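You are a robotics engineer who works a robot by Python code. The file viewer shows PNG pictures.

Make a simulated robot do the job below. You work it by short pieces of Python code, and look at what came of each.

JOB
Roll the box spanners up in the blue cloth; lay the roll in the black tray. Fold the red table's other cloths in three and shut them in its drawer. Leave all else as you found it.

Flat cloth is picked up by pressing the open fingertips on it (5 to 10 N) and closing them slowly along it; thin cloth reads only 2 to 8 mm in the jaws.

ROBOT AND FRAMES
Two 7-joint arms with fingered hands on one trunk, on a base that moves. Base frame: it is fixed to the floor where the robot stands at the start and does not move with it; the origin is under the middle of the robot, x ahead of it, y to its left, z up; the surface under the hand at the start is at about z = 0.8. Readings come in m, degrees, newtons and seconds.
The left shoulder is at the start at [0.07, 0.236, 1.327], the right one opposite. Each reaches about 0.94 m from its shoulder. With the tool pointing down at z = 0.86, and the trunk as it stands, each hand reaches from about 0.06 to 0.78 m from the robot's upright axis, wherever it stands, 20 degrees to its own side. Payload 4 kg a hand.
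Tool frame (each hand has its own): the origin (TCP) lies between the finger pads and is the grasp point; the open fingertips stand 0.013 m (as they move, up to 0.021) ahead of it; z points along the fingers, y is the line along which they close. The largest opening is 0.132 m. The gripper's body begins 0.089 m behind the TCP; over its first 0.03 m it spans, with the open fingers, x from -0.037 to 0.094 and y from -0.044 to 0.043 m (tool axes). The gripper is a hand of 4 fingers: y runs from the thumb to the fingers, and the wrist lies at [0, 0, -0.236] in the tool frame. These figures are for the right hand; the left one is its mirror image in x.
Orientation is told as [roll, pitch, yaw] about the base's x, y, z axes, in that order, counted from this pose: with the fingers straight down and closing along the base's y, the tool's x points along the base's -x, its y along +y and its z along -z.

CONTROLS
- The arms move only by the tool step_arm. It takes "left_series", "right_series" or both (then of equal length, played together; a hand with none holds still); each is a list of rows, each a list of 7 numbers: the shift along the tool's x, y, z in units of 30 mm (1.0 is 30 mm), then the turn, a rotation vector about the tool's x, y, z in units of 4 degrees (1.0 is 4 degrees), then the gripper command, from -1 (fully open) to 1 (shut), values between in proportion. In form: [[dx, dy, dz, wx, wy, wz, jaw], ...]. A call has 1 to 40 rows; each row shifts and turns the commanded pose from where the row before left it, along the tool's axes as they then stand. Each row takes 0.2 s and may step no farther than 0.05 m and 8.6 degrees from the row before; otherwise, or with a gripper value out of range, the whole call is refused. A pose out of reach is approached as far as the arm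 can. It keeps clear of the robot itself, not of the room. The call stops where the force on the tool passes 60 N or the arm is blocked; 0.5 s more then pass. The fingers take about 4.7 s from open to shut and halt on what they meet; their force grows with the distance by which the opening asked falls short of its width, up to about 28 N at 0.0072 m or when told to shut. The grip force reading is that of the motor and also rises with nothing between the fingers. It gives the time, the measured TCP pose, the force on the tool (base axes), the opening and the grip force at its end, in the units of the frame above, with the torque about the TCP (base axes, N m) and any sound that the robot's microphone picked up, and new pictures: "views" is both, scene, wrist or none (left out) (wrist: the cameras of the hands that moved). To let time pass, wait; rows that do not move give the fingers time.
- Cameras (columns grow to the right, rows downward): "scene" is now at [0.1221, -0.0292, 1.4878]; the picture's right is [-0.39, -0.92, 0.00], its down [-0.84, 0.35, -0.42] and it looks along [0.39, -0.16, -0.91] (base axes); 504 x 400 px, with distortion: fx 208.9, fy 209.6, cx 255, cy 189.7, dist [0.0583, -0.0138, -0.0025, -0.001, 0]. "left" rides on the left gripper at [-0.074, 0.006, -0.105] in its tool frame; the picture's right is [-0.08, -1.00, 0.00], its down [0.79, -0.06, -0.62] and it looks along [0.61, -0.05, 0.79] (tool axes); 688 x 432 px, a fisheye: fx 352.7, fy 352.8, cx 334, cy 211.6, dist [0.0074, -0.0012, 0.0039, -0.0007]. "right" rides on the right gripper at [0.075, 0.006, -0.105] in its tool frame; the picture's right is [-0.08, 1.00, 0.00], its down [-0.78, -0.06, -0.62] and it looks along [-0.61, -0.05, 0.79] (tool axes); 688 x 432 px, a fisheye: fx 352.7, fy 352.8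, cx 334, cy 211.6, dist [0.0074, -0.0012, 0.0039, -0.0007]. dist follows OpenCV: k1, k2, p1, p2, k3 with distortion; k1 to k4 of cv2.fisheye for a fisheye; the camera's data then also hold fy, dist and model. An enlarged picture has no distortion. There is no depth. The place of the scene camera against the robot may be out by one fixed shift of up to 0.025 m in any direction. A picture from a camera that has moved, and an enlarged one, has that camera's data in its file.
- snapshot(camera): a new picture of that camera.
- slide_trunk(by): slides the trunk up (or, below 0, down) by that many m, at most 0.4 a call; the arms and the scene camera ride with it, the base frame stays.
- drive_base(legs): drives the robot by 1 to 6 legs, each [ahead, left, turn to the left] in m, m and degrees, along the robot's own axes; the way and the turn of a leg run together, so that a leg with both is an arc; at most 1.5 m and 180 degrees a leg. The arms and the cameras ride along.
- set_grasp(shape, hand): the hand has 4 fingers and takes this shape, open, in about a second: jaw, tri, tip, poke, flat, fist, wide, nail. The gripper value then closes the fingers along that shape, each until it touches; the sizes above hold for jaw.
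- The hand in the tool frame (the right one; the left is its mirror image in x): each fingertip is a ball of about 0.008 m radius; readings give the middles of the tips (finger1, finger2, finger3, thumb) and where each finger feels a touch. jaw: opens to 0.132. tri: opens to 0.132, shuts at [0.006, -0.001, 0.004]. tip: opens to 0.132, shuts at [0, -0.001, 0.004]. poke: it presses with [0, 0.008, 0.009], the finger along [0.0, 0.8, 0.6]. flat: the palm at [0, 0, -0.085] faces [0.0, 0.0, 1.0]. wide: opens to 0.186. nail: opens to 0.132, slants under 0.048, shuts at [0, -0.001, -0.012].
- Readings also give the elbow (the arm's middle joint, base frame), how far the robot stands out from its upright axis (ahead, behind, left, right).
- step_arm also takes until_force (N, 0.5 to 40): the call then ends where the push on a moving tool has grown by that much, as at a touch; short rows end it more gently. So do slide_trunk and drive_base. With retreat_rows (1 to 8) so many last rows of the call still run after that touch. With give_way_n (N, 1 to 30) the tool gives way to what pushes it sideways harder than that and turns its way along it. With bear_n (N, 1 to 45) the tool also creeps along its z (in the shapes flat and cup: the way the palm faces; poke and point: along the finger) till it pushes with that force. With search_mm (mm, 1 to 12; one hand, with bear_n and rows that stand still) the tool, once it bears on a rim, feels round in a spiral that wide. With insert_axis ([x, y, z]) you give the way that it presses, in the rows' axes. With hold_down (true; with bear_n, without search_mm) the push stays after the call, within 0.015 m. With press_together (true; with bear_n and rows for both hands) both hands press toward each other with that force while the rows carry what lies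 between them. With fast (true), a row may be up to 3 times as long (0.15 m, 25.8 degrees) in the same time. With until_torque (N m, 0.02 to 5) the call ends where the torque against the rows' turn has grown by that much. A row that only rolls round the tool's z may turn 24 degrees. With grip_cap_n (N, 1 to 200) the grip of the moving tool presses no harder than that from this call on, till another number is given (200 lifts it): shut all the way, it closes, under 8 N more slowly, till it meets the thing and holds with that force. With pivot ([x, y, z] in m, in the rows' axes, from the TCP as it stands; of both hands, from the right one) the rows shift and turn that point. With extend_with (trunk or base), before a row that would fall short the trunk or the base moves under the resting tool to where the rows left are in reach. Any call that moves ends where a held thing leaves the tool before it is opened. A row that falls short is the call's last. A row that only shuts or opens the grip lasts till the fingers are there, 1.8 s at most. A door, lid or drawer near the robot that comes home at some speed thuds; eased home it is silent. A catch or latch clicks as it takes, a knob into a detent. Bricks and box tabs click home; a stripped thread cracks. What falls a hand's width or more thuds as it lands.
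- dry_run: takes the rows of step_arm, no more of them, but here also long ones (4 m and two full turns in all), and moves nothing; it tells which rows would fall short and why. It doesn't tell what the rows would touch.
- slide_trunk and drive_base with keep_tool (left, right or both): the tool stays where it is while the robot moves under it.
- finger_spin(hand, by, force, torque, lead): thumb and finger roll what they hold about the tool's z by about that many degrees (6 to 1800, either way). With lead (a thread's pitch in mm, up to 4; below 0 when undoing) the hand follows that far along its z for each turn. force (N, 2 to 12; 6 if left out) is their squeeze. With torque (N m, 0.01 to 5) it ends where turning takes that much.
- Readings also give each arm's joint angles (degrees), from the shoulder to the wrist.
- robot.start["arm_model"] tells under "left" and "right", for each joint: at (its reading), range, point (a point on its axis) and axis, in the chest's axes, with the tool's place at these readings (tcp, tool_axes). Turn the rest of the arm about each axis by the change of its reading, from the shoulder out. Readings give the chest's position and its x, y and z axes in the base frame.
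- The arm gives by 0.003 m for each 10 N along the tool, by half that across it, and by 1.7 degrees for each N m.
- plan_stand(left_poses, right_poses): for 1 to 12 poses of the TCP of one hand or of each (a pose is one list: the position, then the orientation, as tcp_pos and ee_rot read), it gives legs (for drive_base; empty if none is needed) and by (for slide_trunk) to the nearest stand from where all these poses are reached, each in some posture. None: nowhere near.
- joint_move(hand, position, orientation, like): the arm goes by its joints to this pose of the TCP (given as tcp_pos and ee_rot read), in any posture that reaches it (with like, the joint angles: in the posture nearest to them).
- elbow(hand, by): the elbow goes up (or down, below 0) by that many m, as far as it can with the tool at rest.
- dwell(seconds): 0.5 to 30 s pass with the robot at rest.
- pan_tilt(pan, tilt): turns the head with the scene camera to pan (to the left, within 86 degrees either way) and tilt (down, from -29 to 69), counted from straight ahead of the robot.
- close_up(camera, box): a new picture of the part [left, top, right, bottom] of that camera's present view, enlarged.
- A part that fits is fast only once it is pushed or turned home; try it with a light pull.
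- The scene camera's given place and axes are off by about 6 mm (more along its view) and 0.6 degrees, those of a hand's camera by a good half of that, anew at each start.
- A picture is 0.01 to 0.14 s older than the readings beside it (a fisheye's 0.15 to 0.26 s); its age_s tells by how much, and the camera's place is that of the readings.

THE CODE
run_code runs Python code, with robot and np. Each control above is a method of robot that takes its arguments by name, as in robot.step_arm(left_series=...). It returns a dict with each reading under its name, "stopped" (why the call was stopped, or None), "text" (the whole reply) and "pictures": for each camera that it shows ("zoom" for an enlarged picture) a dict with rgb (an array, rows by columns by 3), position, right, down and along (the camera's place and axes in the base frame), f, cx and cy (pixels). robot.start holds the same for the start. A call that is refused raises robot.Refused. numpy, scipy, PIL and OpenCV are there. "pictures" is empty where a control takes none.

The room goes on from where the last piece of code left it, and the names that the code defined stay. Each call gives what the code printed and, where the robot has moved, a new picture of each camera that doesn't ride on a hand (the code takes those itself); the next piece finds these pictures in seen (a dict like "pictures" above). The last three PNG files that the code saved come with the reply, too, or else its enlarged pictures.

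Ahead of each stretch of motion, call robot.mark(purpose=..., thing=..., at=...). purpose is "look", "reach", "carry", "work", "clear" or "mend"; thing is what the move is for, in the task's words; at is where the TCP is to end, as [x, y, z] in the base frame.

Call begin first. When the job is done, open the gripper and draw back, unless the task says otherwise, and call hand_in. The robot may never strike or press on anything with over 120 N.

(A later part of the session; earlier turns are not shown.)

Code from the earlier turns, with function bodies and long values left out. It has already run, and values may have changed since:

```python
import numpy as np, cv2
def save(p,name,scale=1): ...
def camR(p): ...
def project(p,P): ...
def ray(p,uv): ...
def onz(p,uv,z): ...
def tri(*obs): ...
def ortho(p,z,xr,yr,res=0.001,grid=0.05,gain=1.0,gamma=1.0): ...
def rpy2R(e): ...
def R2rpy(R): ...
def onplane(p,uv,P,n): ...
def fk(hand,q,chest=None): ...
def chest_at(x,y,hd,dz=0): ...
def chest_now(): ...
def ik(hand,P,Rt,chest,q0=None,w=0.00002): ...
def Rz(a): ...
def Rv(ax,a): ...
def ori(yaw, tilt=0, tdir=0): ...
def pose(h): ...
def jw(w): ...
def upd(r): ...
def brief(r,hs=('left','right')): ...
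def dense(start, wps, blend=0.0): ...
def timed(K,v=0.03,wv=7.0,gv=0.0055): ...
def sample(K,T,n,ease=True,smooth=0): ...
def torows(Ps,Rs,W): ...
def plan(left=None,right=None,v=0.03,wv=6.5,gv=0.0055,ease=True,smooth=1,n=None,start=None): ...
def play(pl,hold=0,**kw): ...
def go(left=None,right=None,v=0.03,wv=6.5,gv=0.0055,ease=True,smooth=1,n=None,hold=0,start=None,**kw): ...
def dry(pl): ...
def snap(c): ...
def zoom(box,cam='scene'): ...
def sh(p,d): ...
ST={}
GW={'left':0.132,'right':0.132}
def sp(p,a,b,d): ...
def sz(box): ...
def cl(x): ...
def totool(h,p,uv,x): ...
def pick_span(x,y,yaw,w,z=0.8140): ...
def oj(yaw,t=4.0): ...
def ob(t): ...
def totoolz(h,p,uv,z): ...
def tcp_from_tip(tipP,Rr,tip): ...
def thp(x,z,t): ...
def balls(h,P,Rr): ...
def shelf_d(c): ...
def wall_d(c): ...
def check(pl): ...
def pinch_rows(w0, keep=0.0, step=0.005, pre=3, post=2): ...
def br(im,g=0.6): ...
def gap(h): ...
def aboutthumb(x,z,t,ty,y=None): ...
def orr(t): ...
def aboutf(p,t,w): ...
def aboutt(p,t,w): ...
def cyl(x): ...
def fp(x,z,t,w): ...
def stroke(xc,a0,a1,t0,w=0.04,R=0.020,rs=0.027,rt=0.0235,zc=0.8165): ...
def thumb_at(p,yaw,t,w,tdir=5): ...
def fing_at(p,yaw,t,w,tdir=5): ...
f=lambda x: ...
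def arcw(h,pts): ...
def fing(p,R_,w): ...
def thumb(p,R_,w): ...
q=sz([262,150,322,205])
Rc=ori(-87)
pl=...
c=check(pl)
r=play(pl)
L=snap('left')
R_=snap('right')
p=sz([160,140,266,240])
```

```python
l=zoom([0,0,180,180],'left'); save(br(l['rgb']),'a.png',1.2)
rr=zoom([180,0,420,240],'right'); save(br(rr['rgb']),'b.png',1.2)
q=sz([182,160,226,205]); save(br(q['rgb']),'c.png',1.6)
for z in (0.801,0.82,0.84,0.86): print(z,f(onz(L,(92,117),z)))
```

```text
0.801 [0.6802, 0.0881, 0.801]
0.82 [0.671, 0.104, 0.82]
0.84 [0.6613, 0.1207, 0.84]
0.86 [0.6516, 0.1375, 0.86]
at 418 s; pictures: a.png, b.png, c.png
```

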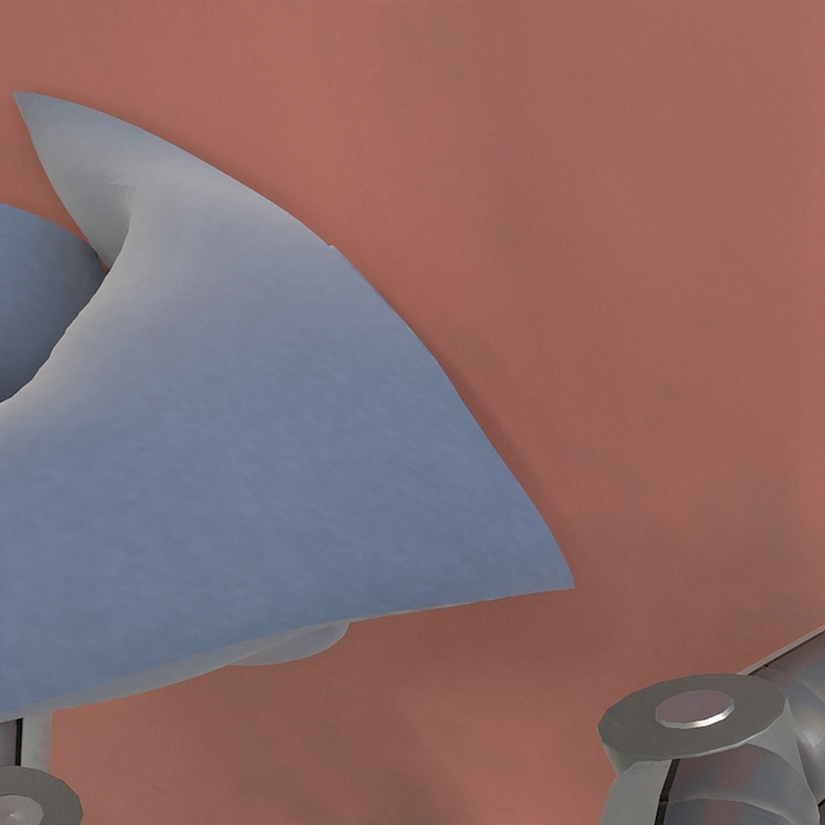

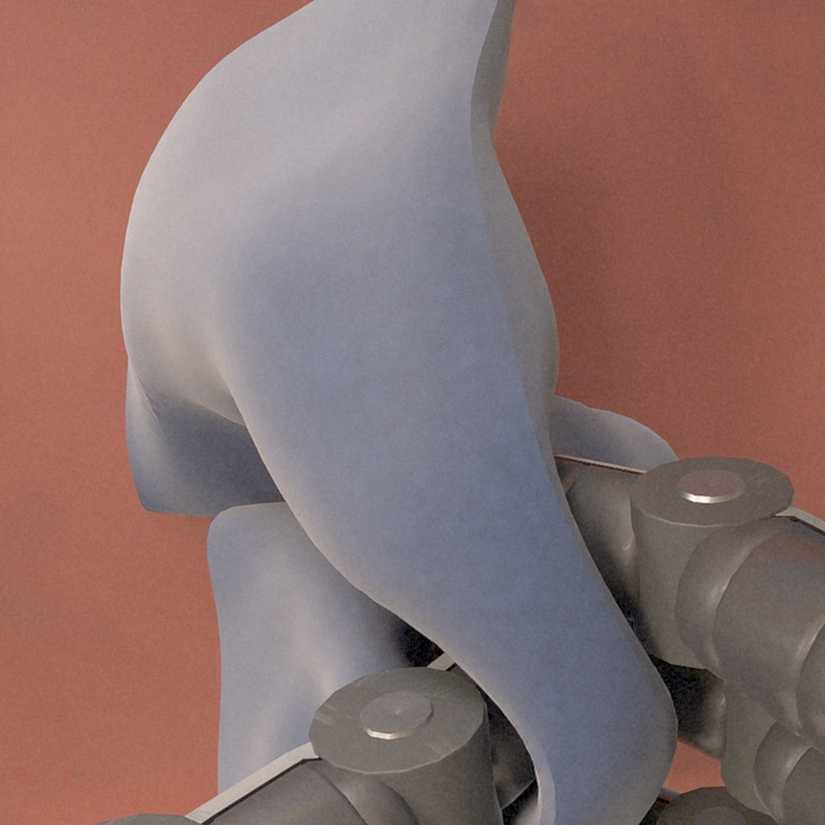

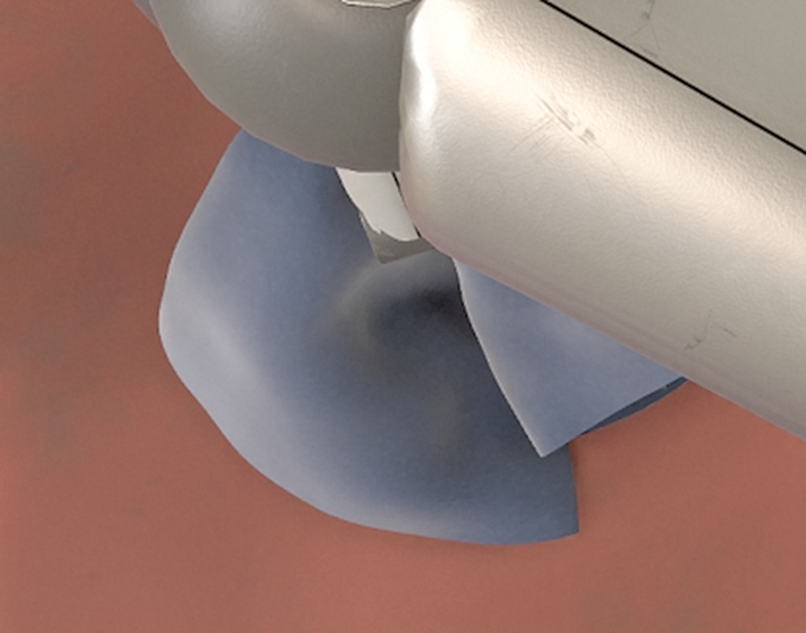

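```python
for uv in [(160,320),(175,255),(243,130),(200,400)]:
    print(uv,tri((l,np.array((573,585))/1.2),(q,np.array(uv)/1.6)))
for z in (0.81,0.83,0.85): 
    X=onz(l,np.array((573,585))/1.2,z); print(z,f(X),f(project(q,X)*1.6),f(project(R_,X)))
print(tri((l,np.array((15,93))/1.2),(q,np.array((577,533))/1.6)))
```

```text
(160, 320) (array([0.6676, 0.1122, 0.831 ]), [0.001655898608111834, 0.0016558986081119222])
(175, 255) (array([0.6771, 0.1061, 0.8287]), [0.009315975702225742, 0.00931597570222576])
(243, 130) (array([0.6988, 0.0865, 0.8164]), [0.023851999853516267, 0.023851999853516492])
(200, 400) (array([0.6606, 0.1087, 0.8209]), [0.00907057830139534, 0.009070578301395231])
0.81 [0.6759, 0.0955, 0.81] [244.5338, 318.1704] [326.2683, 3.3202]
0.83 [0.6662, 0.1122, 0.83] [163.495, 332.9627] [306.6001, -27.4293]
0.85 [0.6566, 0.1289, 0.85] [76.9453, 348.7609] [280.6843, -65.9636]
(array([0.5914, 0.0291, 0.8039]), [0.0030513550264687386, 0.0030513550264688327])
at 418 s; pictures: none, as the robot has not moved
```

```python
robot.mark(purpose='mend',thing='blue cloth',at=[0.675,-0.002,0.838])
pl=plan(right=[([0.672,0.022,0.865],ori(-88,4,3),0),([0.676,-0.002,0.836],ori(-88,2,3),0)],v=0.008)
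r=play(pl); brief(r,['right'])
robot.mark(purpose='clear',thing='blue cloth',at=[0.66,-0.15,0.90])
pl=plan(right=[([0.676,-0.003,0.836],ori(-88,2,3),0.03),([0.676,-0.01,0.875],ori(-88,4,3),0.045),([0.665,-0.09,0.91],ori(-70,8,3),0.04),([0.66,-0.17,0.90],ori(-45,8,3),0.032)],v=0.022,gv=0.006)
c=check(pl); assert min(c)>0.002
r=play(pl); brief(r,['right'])
L=snap('left'); R_=snap('right'); save(np.hstack([br(L['rgb']),br(R_['rgb'])]),'b.png',1)
p=sz([172,145,256,220]); save(br(p['rgb']),'a.png',1.8)
```

```text
t 420.8 stopped: None
right p [0.6761, -0.0024, 0.8363] rot [2.0, 0.2, -88.0] F [0.6, -0.2, 1.3] w 0.0 gf 15.9 elb [0.366, -0.18, 1.0089] q [19.2, -2.2, -31.0, 87.5, 28.3, -104.8, 6.0]
  | right joints allow a turn about the tool's z of: [200.0, -110.0]
rows 18 clear: shelf 0.104 wall 0.231 hands 0.115
t 426.5 stopped: None
right p [0.6602, -0.1694, 0.9002] rot [5.8, -5.5, -45.4] F [0.3, -0.2, 0.6] w 0.032 gf 0.1 elb [0.309, -0.2501, 0.9879] q [7.5, 6.7, -10.2, 113.0, 16.1, -112.1, -44.5]
  | right joints allow a turn about the tool's z of: [230.0, -140.0]
at 427 s; pictures: scene, b.png, a.png
```

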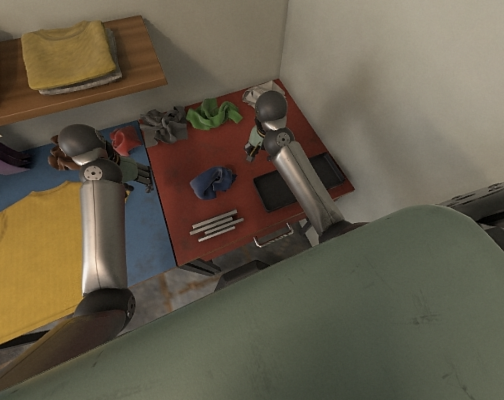

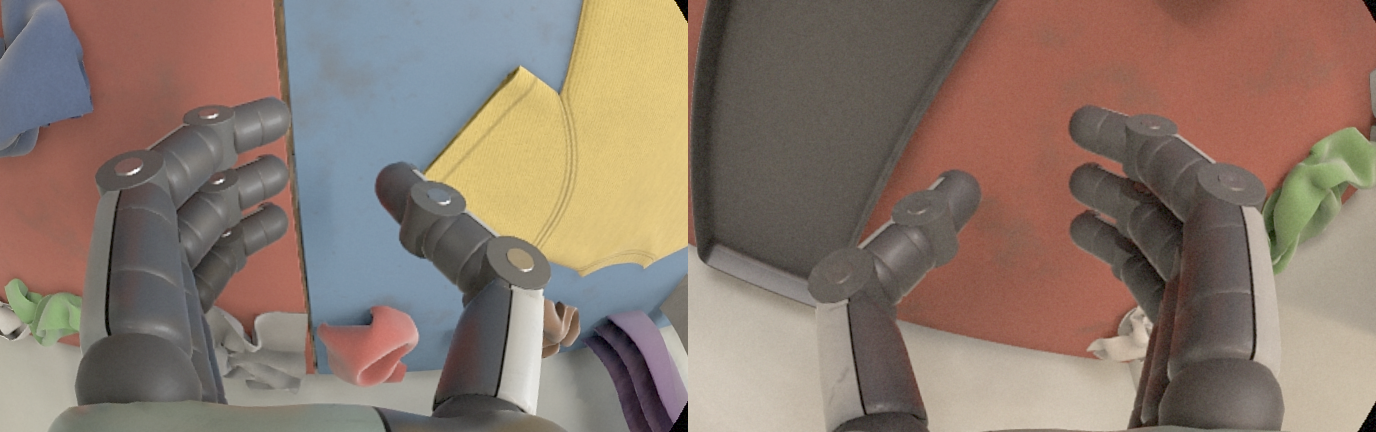

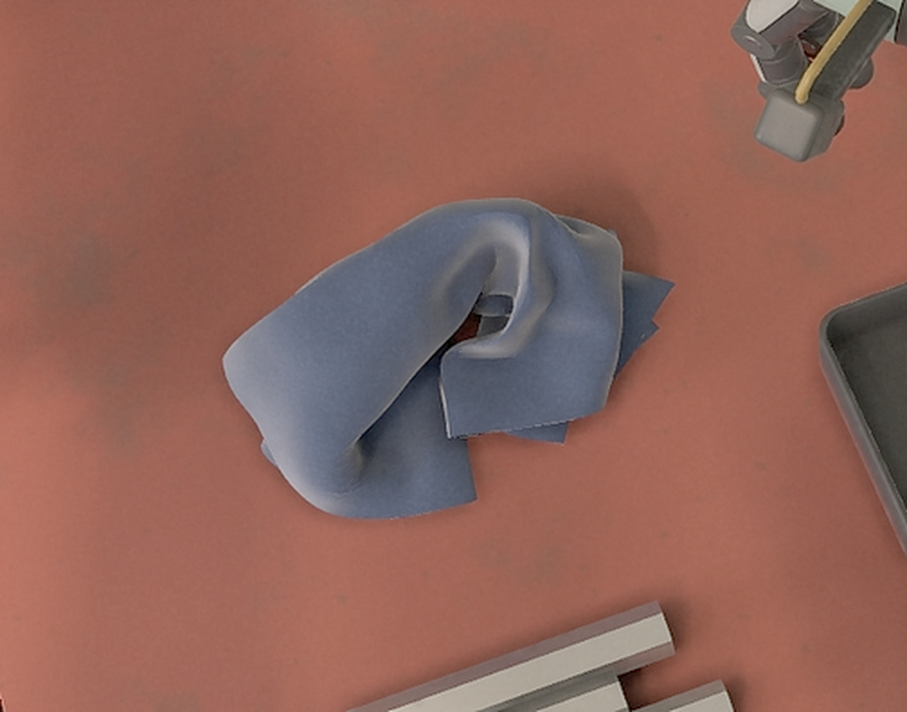

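```python
l=zoom([0,0,170,170],'left'); save(br(l['rgb']),'a.png',1.3)
q=sz([210,160,240,200]); save(br(q['rgb']),'b.png',1.8)
q2=sz([186,165,222,203]); save(br(q2['rgb']),'c.png',1.8)
```

```text
at 427 s; pictures: a.png, b.png, c.png
```

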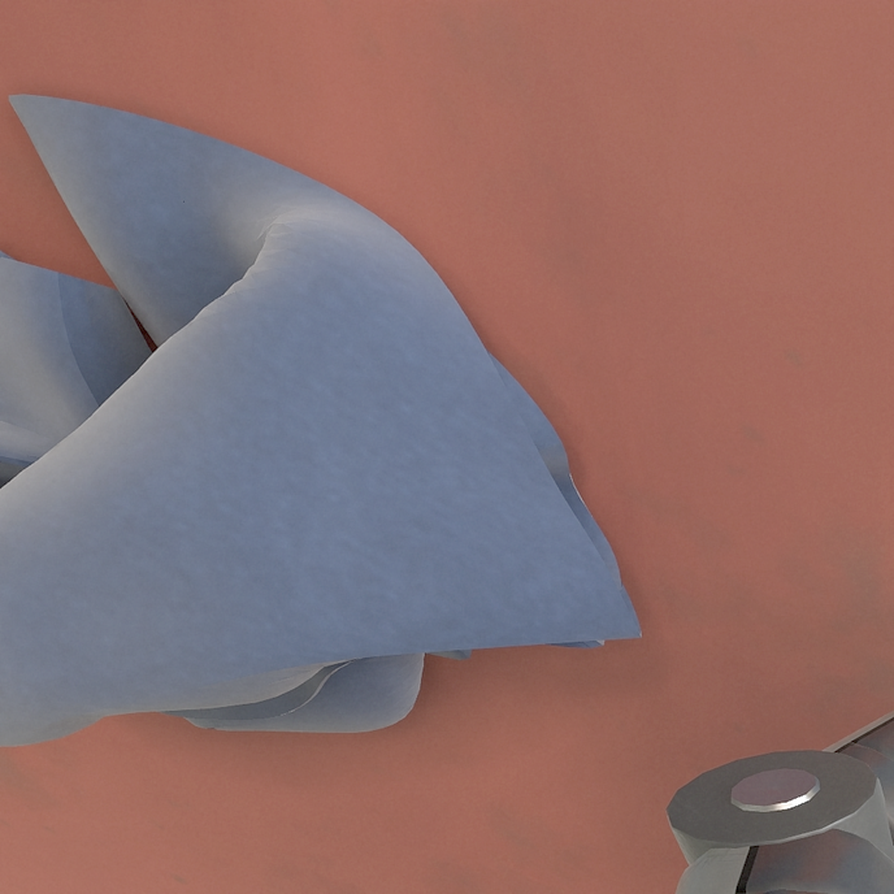

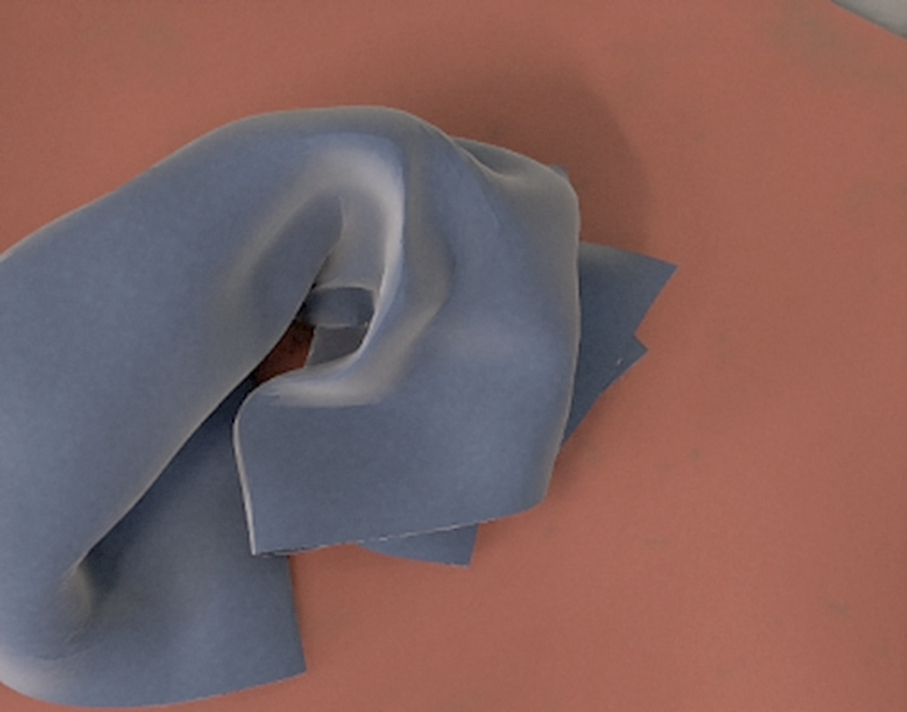

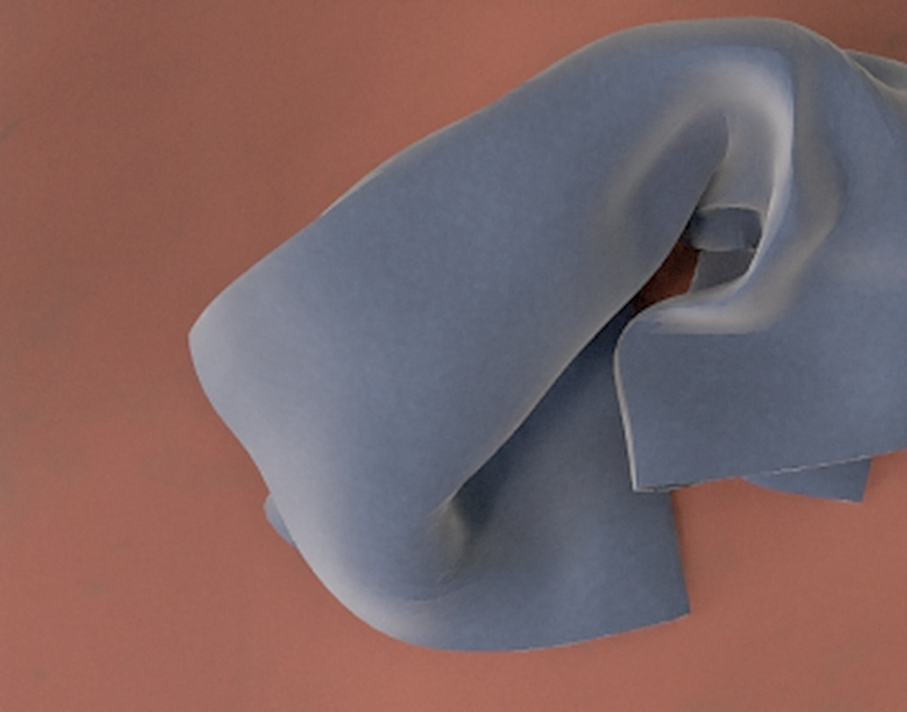

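```python
for uv in [(677,266),(648,348),(637,335),(580,242),(565,440),(470,565),(303,670)]: print(uv,f(onz(q,np.array(uv)/1.8,0.802)))
robot.mark(purpose='reach',thing='blue cloth',at=[0.66,-0.075,0.865])
pl=plan(right=[([0.655,-0.085,0.868],ori(-35,3,0),0.032)],v=0.02); check(pl)
r=play(pl); brief(r,['right'])
R_=snap('right'); save(br(R_['rgb']),'a.png',1.3)
save(ortho(R_,0.802,(0.56,0.74),(-0.12,0.08),0.00025,0.02,gamma=0.6),'b.png')
```

```text
(677, 266) [0.6615, -0.0682, 0.802]
(648, 348) [0.6446, -0.0573, 0.802]
(637, 335) [0.6483, -0.0559, 0.802]
(580, 242) [0.6732, -0.0503, 0.802]
(565, 440) [0.6293, -0.0354, 0.802]
(470, 565) [0.6079, -0.0099, 0.802]
(303, 670) [0.5957, 0.0274, 0.802]
rows 7 clear: shelf 0.166 wall 0.232 hands 0.227
t 428.5 stopped: None
right p [0.6545, -0.0846, 0.8684] rot [2.0, -2.4, -34.8] F [0.3, -0.3, 0.7] w 0.032 gf 0.2 elb [0.325, -0.2159, 0.9909] q [10.9, 2.1, -19.1, 103.9, 12.6, -110.9, -43.2]
  | right joints allow a turn about the tool's z of: [230.0, -110.0]
at 428 s; pictures: scene, a.png, b.png
```

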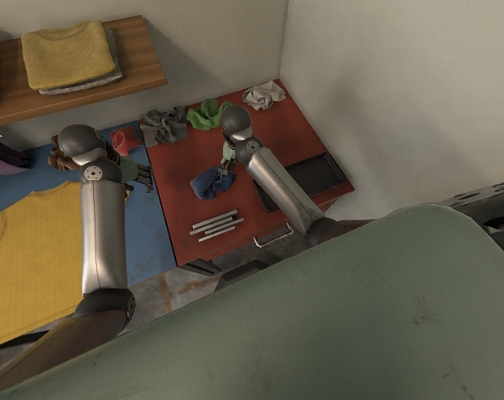

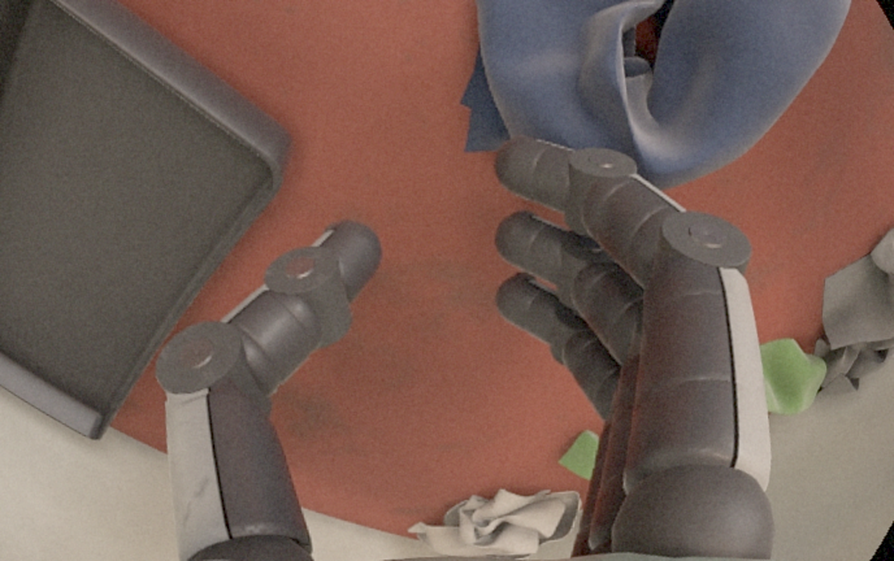

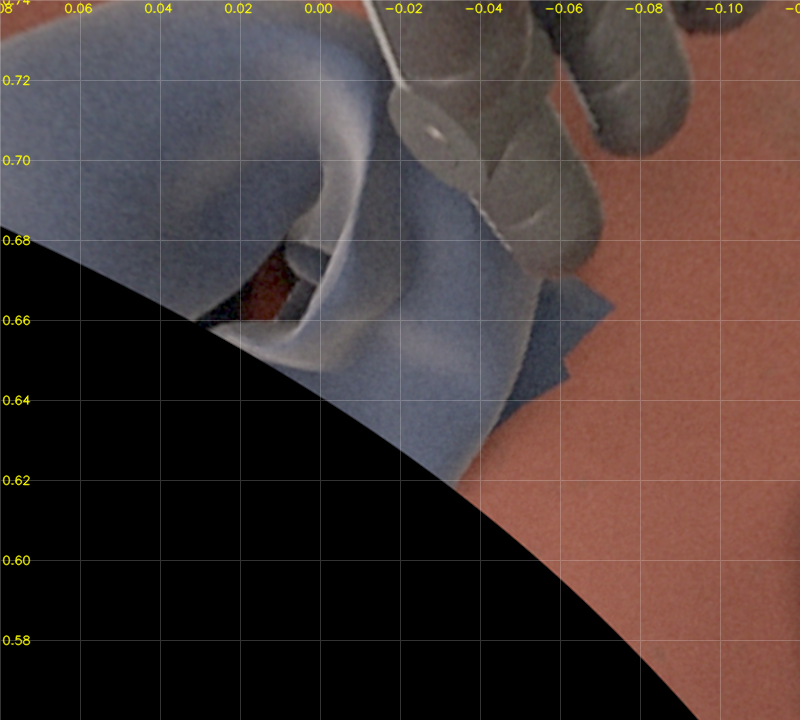

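```python
rr=zoom([335,20,435,130],'right'); save(br(rr['rgb'],0.5),'a.png',1.3)
rr2=zoom([400,0,660,160],'right'); save(br(rr2['rgb'],0.6),'b.png',1.3)
```

```text
at 428 s; pictures: a.png, b.png
```

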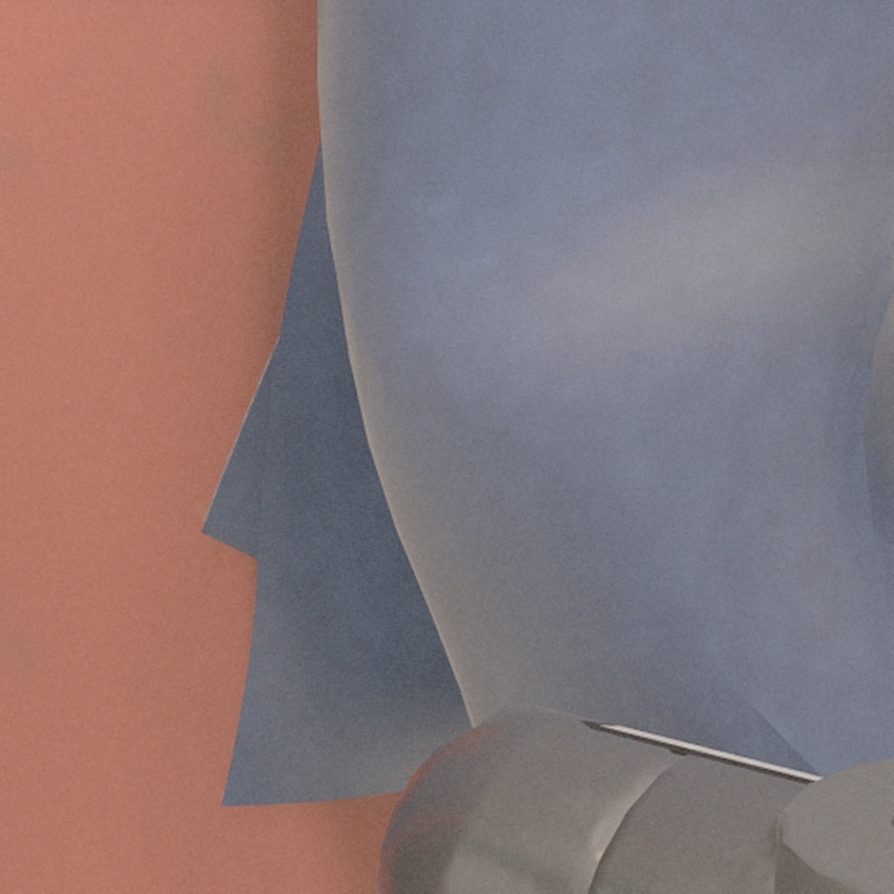

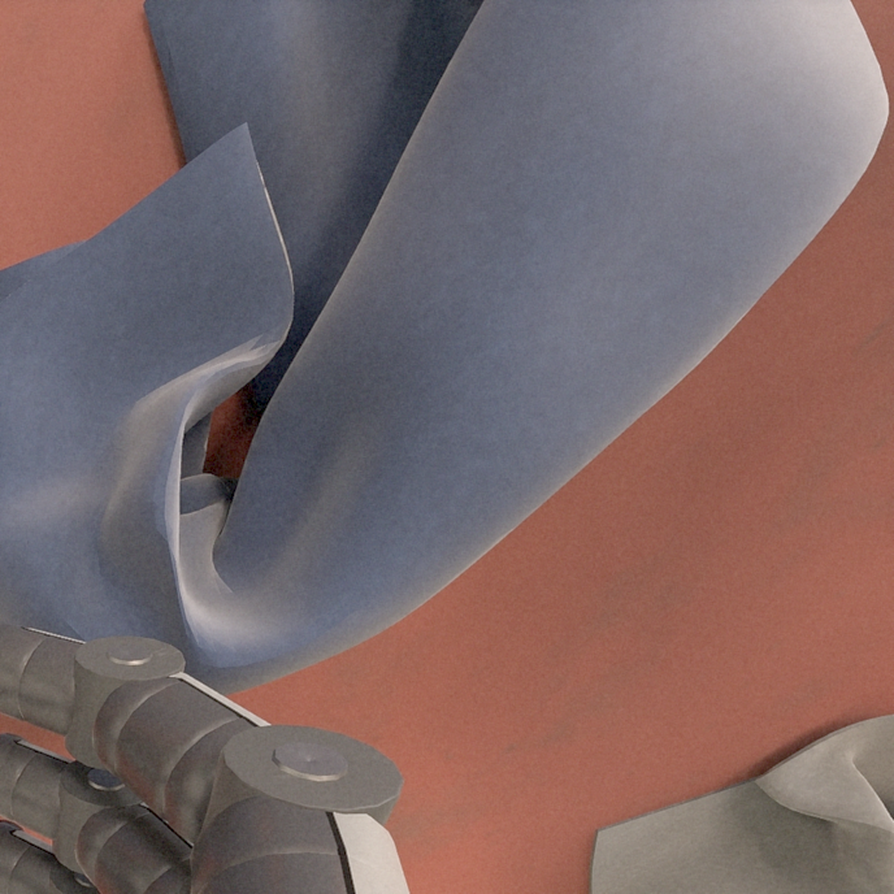

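```python
robot.mark(purpose='reach',thing='blue cloth',at=[0.655,-0.056,0.815])
Rq=ori(-105)
pl=plan(right=[([0.655,-0.064,0.85],ori(-80,0,0),0.045),([0.655,-0.058,0.835],Rq,0.05),([0.655,-0.056,0.8165],Rq,0.05)],v=0.015); check(pl)
r=play(pl); brief(r,['right'])
rows=pinch_rows(0.05,keep=0.0,step=0.005,pre=2,post=1)
r=upd(robot.step_arm(right_series=rows,bear_n=4,grip_cap_n=16)); GW['right']=0; brief(r,['right']); print(gap('right'))
rr=zoom([200,20,480,300],'right'); save(br(rr['rgb']),'b.png',1)
```

```text
rows 15 clear: shelf 0.143 wall 0.316 hands 0.171
t 432.0 stopped: None
right p [0.6552, -0.0566, 0.8167] rot [-0.3, 0.2, -105.0] F [0.6, -0.5, 1.7] w 0.049 gf 0.1 elb [0.346, -0.2119, 0.998] q [15.0, 2.6, -29.2, 91.6, 36.4, -106.5, 12.8]
  | right joints allow a turn about the tool's z of: [180.0, -170.0]
t 437.2 stopped: None
right p [0.655, -0.0561, 0.8132] rot [0.0, -0.1, -105.0] F [0.5, -0.3, 5.2] w 0.0047 gf 16.1 elb [0.346, -0.2119, 0.998] q [14.9, 2.5, -29.4, 91.1, 36.3, -105.8, 13.0]
  | left_mean force: [-0.06, 0.27, -0.65]
  | right_mean force: [0.92, -0.52, 3.29]
  | right joints allow a turn about the tool's z of: [180.0, -170.0]
0.0123
at 437 s; pictures: scene, b.png
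```

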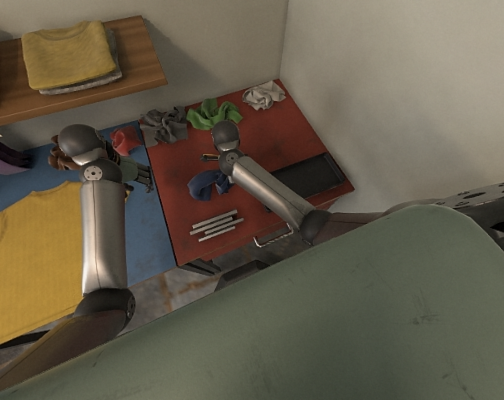

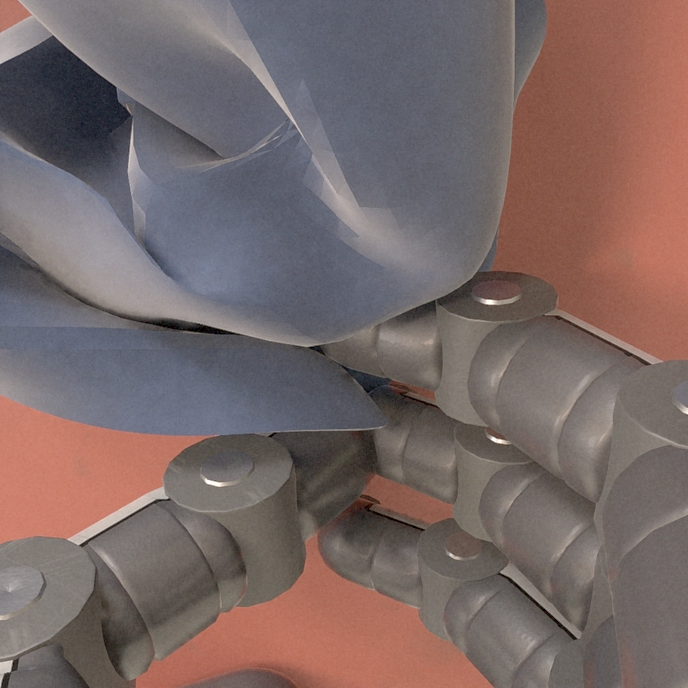

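```python
robot.mark(purpose='mend',thing='blue cloth',at=[0.655,-0.035,0.816])
pl=plan(right=[([0.655,-0.058,0.822],Rq,0.03),([0.655,-0.058,0.845],Rq,0.05),([0.657,-0.05,0.85],Rq,0.055)],v=0.012,gv=0.006)
r=play(pl); brief(r,['right'])
rr=zoom([170,0,510,300],'right'); save(br(rr['rgb']),'b.png',1.2)
R_=snap('right'); save(ortho(R_,0.806,(0.56,0.74),(-0.12,0.08),0.00025,0.02,gamma=0.6),'a.png')
```

```text
t 440.3 stopped: None
right p [0.6568, -0.0502, 0.8486] rot [-0.1, -0.2, -105.0] F [0.4, -0.3, 0.8] w 0.0533 gf 0.0 elb [0.3611, -0.2188, 1.0031] q [17.6, 4.1, -31.7, 94.7, 35.6, -111.6, 16.0]
  | right joints allow a turn about the tool's z of: [170.0, -150.0]
at 440 s; pictures: scene, b.png, a.png
```

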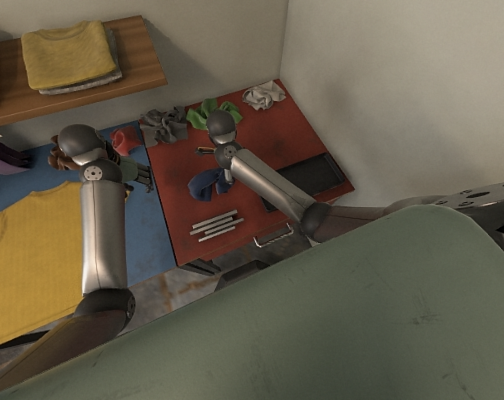

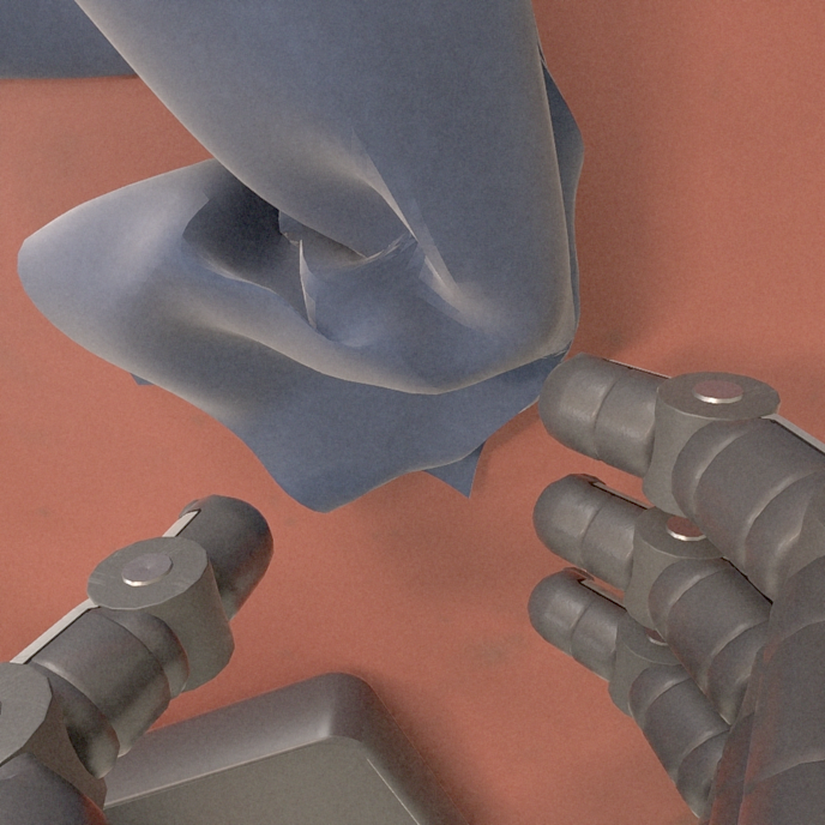

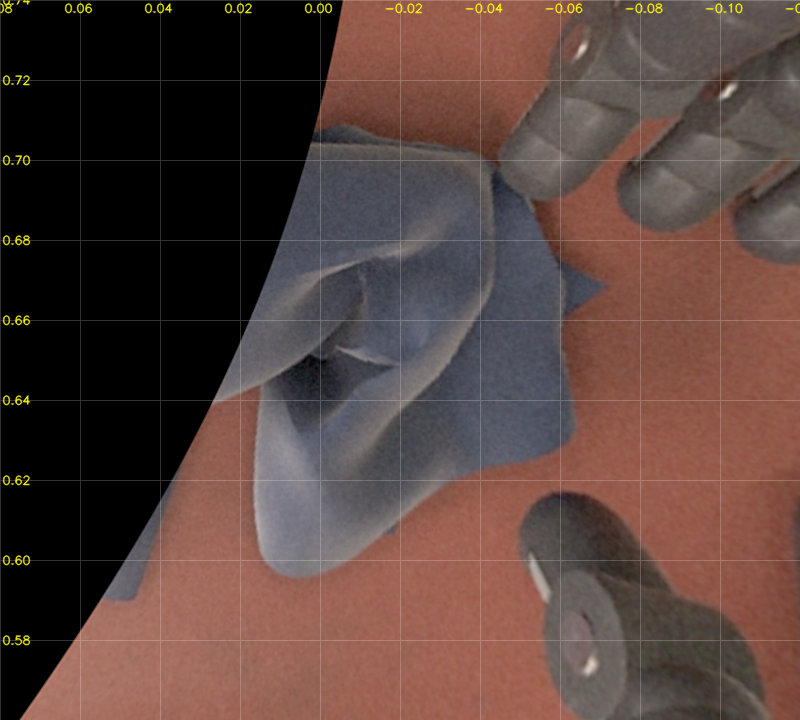

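```python
r=go(right=[([0.657,-0.037,0.84],ori(-100),0.058),([0.657,-0.036,0.817],ori(-100),0.058)],v=0.008); brief(r,['right'])
rows=pinch_rows(0.058,keep=0.0,step=0.0055,pre=1,post=1)
r=upd(robot.step_arm(right_series=rows,bear_n=3,grip_cap_n=16)); GW['right']=0; brief(r,['right']); print(gap('right'))
rr=zoom([200,20,480,300],'right'); save(br(rr['rgb']),'b.png',1)
```

```text
t 441.9 stopped: None
right p [0.6568, -0.0359, 0.8174] rot [0.0, 0.1, -100.0] F [0.7, -0.4, 1.5] w 0.0569 gf 0.1 elb [0.35, -0.2008, 0.9999] q [15.9, 0.9, -30.3, 90.0, 33.9, -105.8, 11.5]
  | right joints allow a turn about the tool's z of: [190.0, -150.0]
t 450.5 stopped: None
right p [0.6572, -0.0359, 0.813] rot [0.0, 0.1, -100.0] F [-0.1, -0.2, 3.7] w 0.005 gf 15.9 elb [0.3491, -0.1989, 1.0] q [15.7, 0.6, -29.9, 89.3, 33.8, -105.0, 11.2]
  | left_mean force: [-0.12, 0.4, -0.7]
  | right_mean force: [0.72, -0.43, 2.51]
  | right_touch: [-, [-0.0001, 0.0101, 0.0143], -, -]
  | right joints allow a turn about the tool's z of: [190.0, -150.0]
0.0188
at 451 s; pictures: scene, b.png
```

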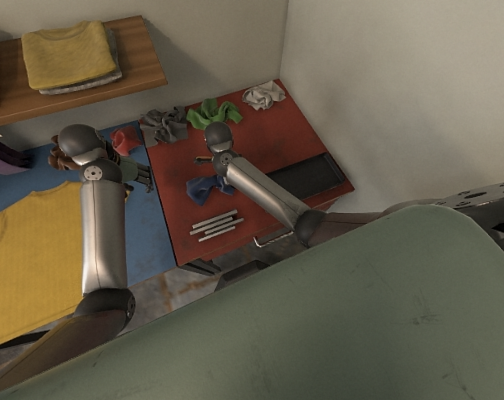

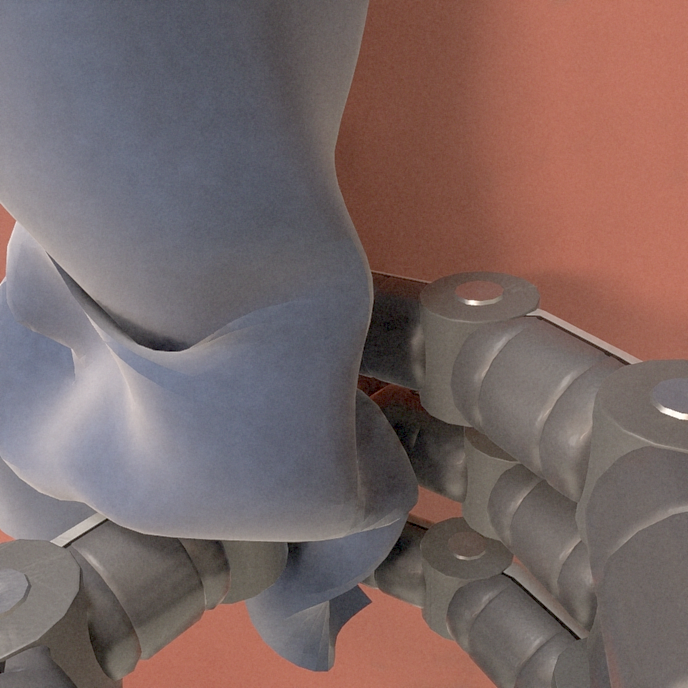

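```python
robot.mark(purpose='mend',thing='blue cloth',at=[0.67,-0.05,1.12])
pl=plan(right=[([0.66,-0.037,0.87],ori(-98,8,0),0),([0.668,-0.045,1.0],ori(-95,32,5),0),([0.67,-0.05,1.12],ori(-90,52,8),0)],
        left=[([0.62,0.22,0.90],ori(-200,25,-20),0.045),([0.57,0.115,0.905],ori(-225,55,-45),0.06)],v=0.025)
c=check(pl); print(dry(pl)[:300]); assert min(c)>0.002
r=play(pl,hold=2); brief(r); print(gap('right'))
L=snap('left'); save(br(L['rgb']),'b.png',1.3)
p=sz([150,110,300,230]); save(br(p['rgb']),'a.png',1.6)
```

```text
rows 15 clear: shelf 0.078 wall 0.325 hands 0.141
left hand would fall short: row 9, 10, 11, 12, 13, 14, 15 (row 9: the arm would meet the robot's body; short by 0.015 m and 5.0 degrees; another posture of the arm reaches the last pose; with extend_with the robot looks for a place from which the rows are in reach)
left fingertips at the last pose, 
t 454.2 stopped: None
left p [0.6111, 0.2002, 0.901] rot [1.3, 31.0, 155.9] F [-0.8, -0.8, -1.4] w 0.0497 gf 0.0 elb [0.2022, 0.1879, 0.9841] q [-3.8, -9.1, -10.0, 122.5, 59.5, -93.3, -171.4]
right p [0.6669, -0.0454, 0.9994] rot [31.4, 5.5, -93.6] F [-0.4, -0.2, 0.7] w 0.0007 gf 16.1 elb [0.382, -0.32, 1.0289] q [21.8, 22.4, -47.2, 126.2, 30.3, -104.5, 31.6]
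  | left hand out of reach, approached as far as the arm can: row 9 (row 9: the arm would meet the robot's body; short by 0.014 m and 5.0 degrees)
  | left joints allow a turn about the tool's z of: [0.0, -350.0]
  | right joints allow a turn about the tool's z of: [150.0, -230.0]
0.0187
at 454 s; pictures: scene, b.png, a.png
```

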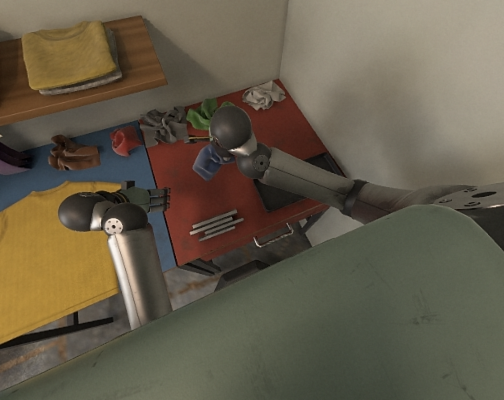

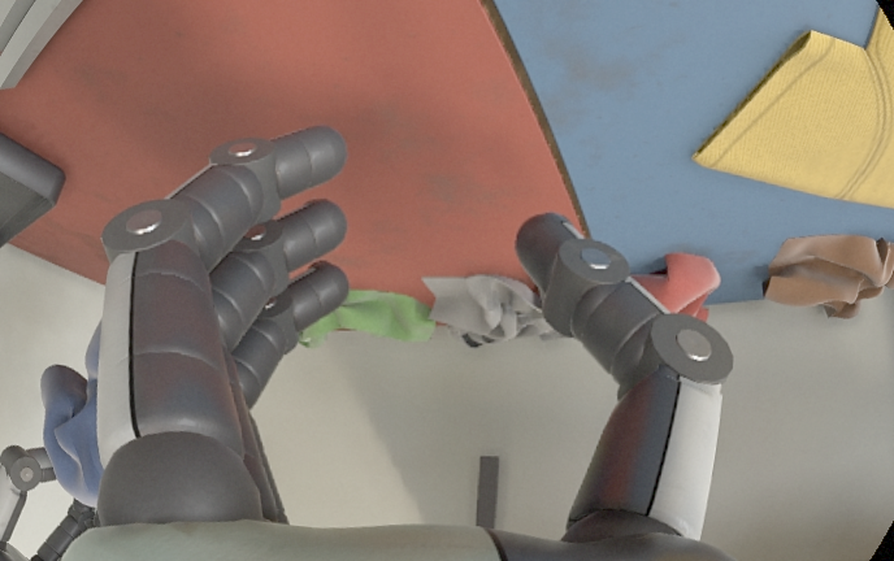

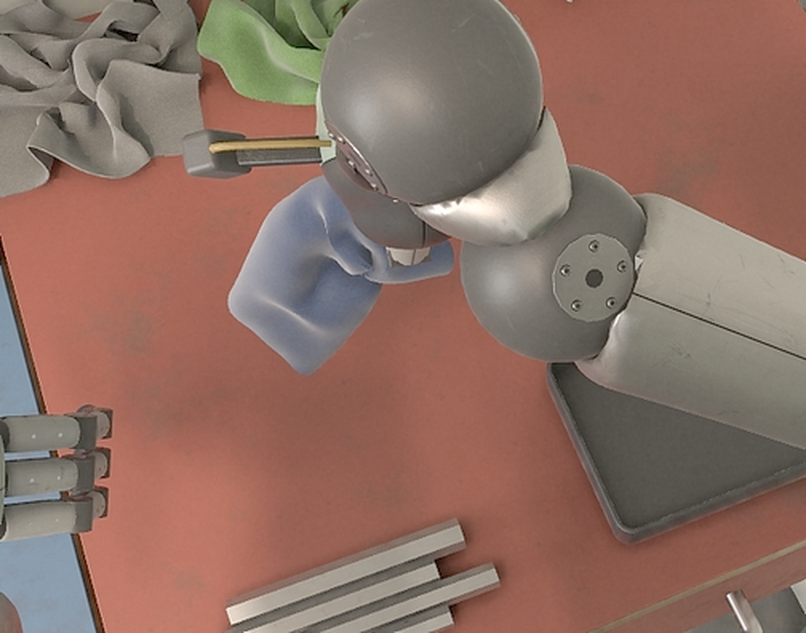

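```python
q=sz([186,135,240,185]); save(br(q['rgb']),'a.png',1.6)
R_=snap('right'); save(br(R_['rgb']),'b.png',1.3)
l=zoom([0,230,150,420],'left'); save(br(l['rgb']),'c.png',1)
```

```text
at 454 s; pictures: a.png, b.png, c.png
```

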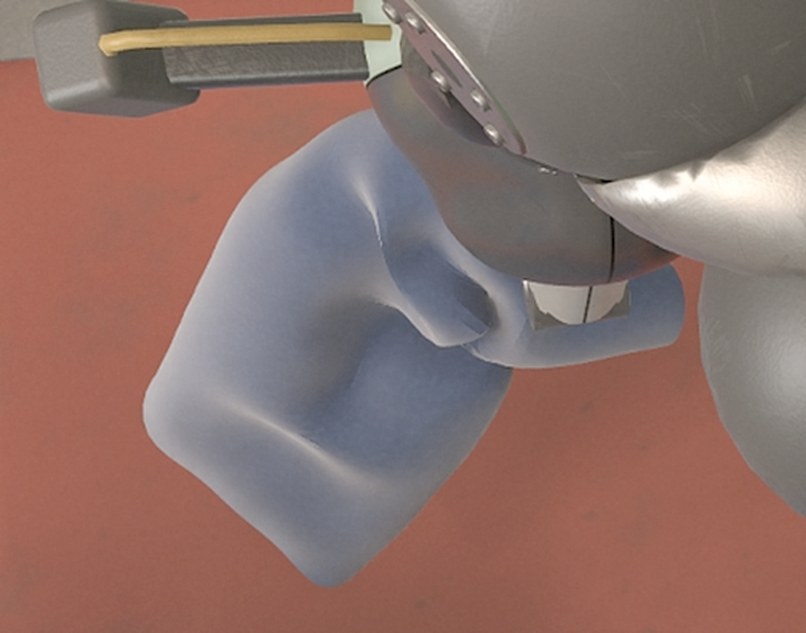

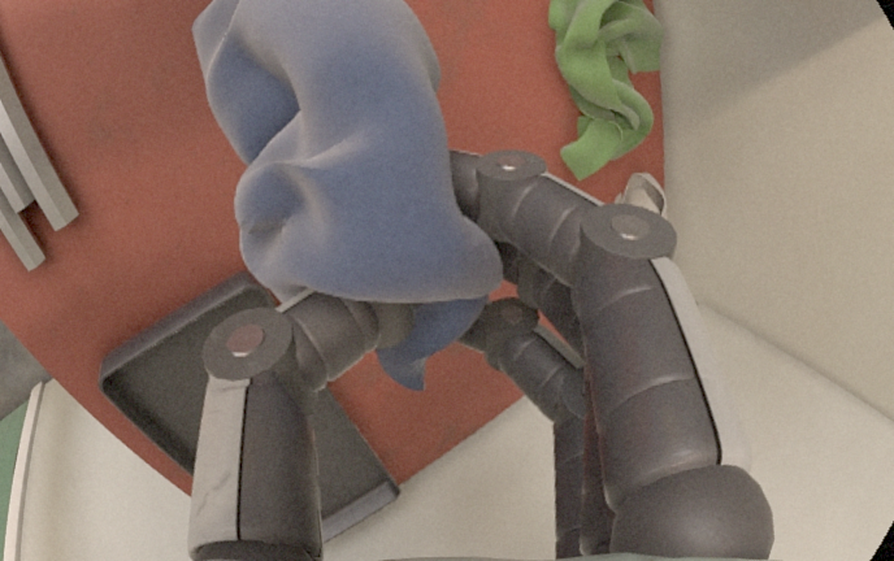

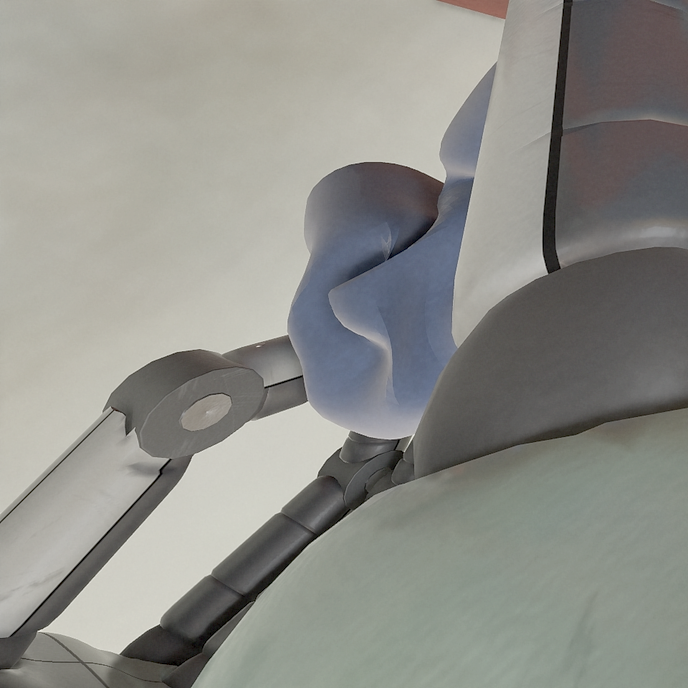

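```python
def okdry(pl):
    t=dry(pl); 
    if not t.startswith('every row'): print(t[:400])
    return t.startswith('every row')
def run(pl,hold=0,**kw):
    c=check(pl); assert min(c)>0.002,'clearance'; assert okdry(pl),'reach'
    return play(pl,hold,**kw)
for yawL,td,t in [(-185,-10,55),(-190,-15,50),(-180,-10,60),(-195,-20,45)]:
    pl=plan(right=[([0.70,-0.03,1.09],ori(-5,58,10),0)],left=[([0.61,0.15,0.90],ori(yawL,t,td),0.06)],v=0.025)
    check(pl); print(yawL,td,t,okdry(pl))
```

```text
rows 17 clear: shelf 0.128 wall 0.353 hands 0.139
left hand would fall short: row 3, 4, 5, 6, 7, 8, 9, 10, 11, 12, 13, 14, 15 (row 3: the arm would meet the robot's body; short by 0.003 m and 2.0 degrees; another posture of the arm reaches the last pose; with extend_with the robot looks for a place from which the rows are in reach)
left fingertips at the last pose, as now bent (base frame): [[0.596, 0.118, 0.881], [0.609, 0.117, 0.9], [0.622, 0.1
-185 -10 55 False
rows 17 clear: shelf 0.128 wall 0.353 hands 0.139
left hand would fall short: row 3, 4, 5, 6, 7, 8, 9, 10, 11, 12, 13, 14, 15 (row 3: the arm would meet the robot's body; short by 0.003 m and 2.0 degrees; another posture of the arm reaches the last pose; with extend_with the robot looks for a place from which the rows are in reach)
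left fingertips at the last pose, as now bent (base frame): [[0.591, 0.12, 0.882], [0.606, 0.117, 0.899], [0.621, 0.
-190 -15 50 False
rows 17 clear: shelf 0.128 wall 0.353 hands 0.143
left hand would fall short: row 3, 4, 5, 6, 7, 8, 9, 10, 11, 12, 13, 14, 15 (row 3: the arm would meet the robot's body; short by 0.003 m and 2.0 degrees; another posture of the arm reaches the last pose; with extend_with the robot looks for a place from which the rows are in reach)
left fingertips at the last pose, as now bent (base frame): [[0.599, 0.116, 0.883], [0.61, 0.117, 0.903], [0.622, 0.
-180 -10 60 False
rows 17 clear: shelf 0.128 wall 0.353 hands 0.138
left hand would fall short: row 3, 4, 5, 6, 7, 8, 9, 10, 11, 12, 13, 14, 15 (row 3: the arm would meet the robot's body; short by 0.003 m and 1.0 degrees; another posture of the arm reaches the last pose; with extend_with the robot looks for a place from which the rows are in reach)
left fingertips at the last pose, as now bent (base frame): [[0.588, 0.122, 0.882], [0.603, 0.117, 0.899], [0.619, 0
-195 -20 45 False
at 454 s; pictures: scene
```

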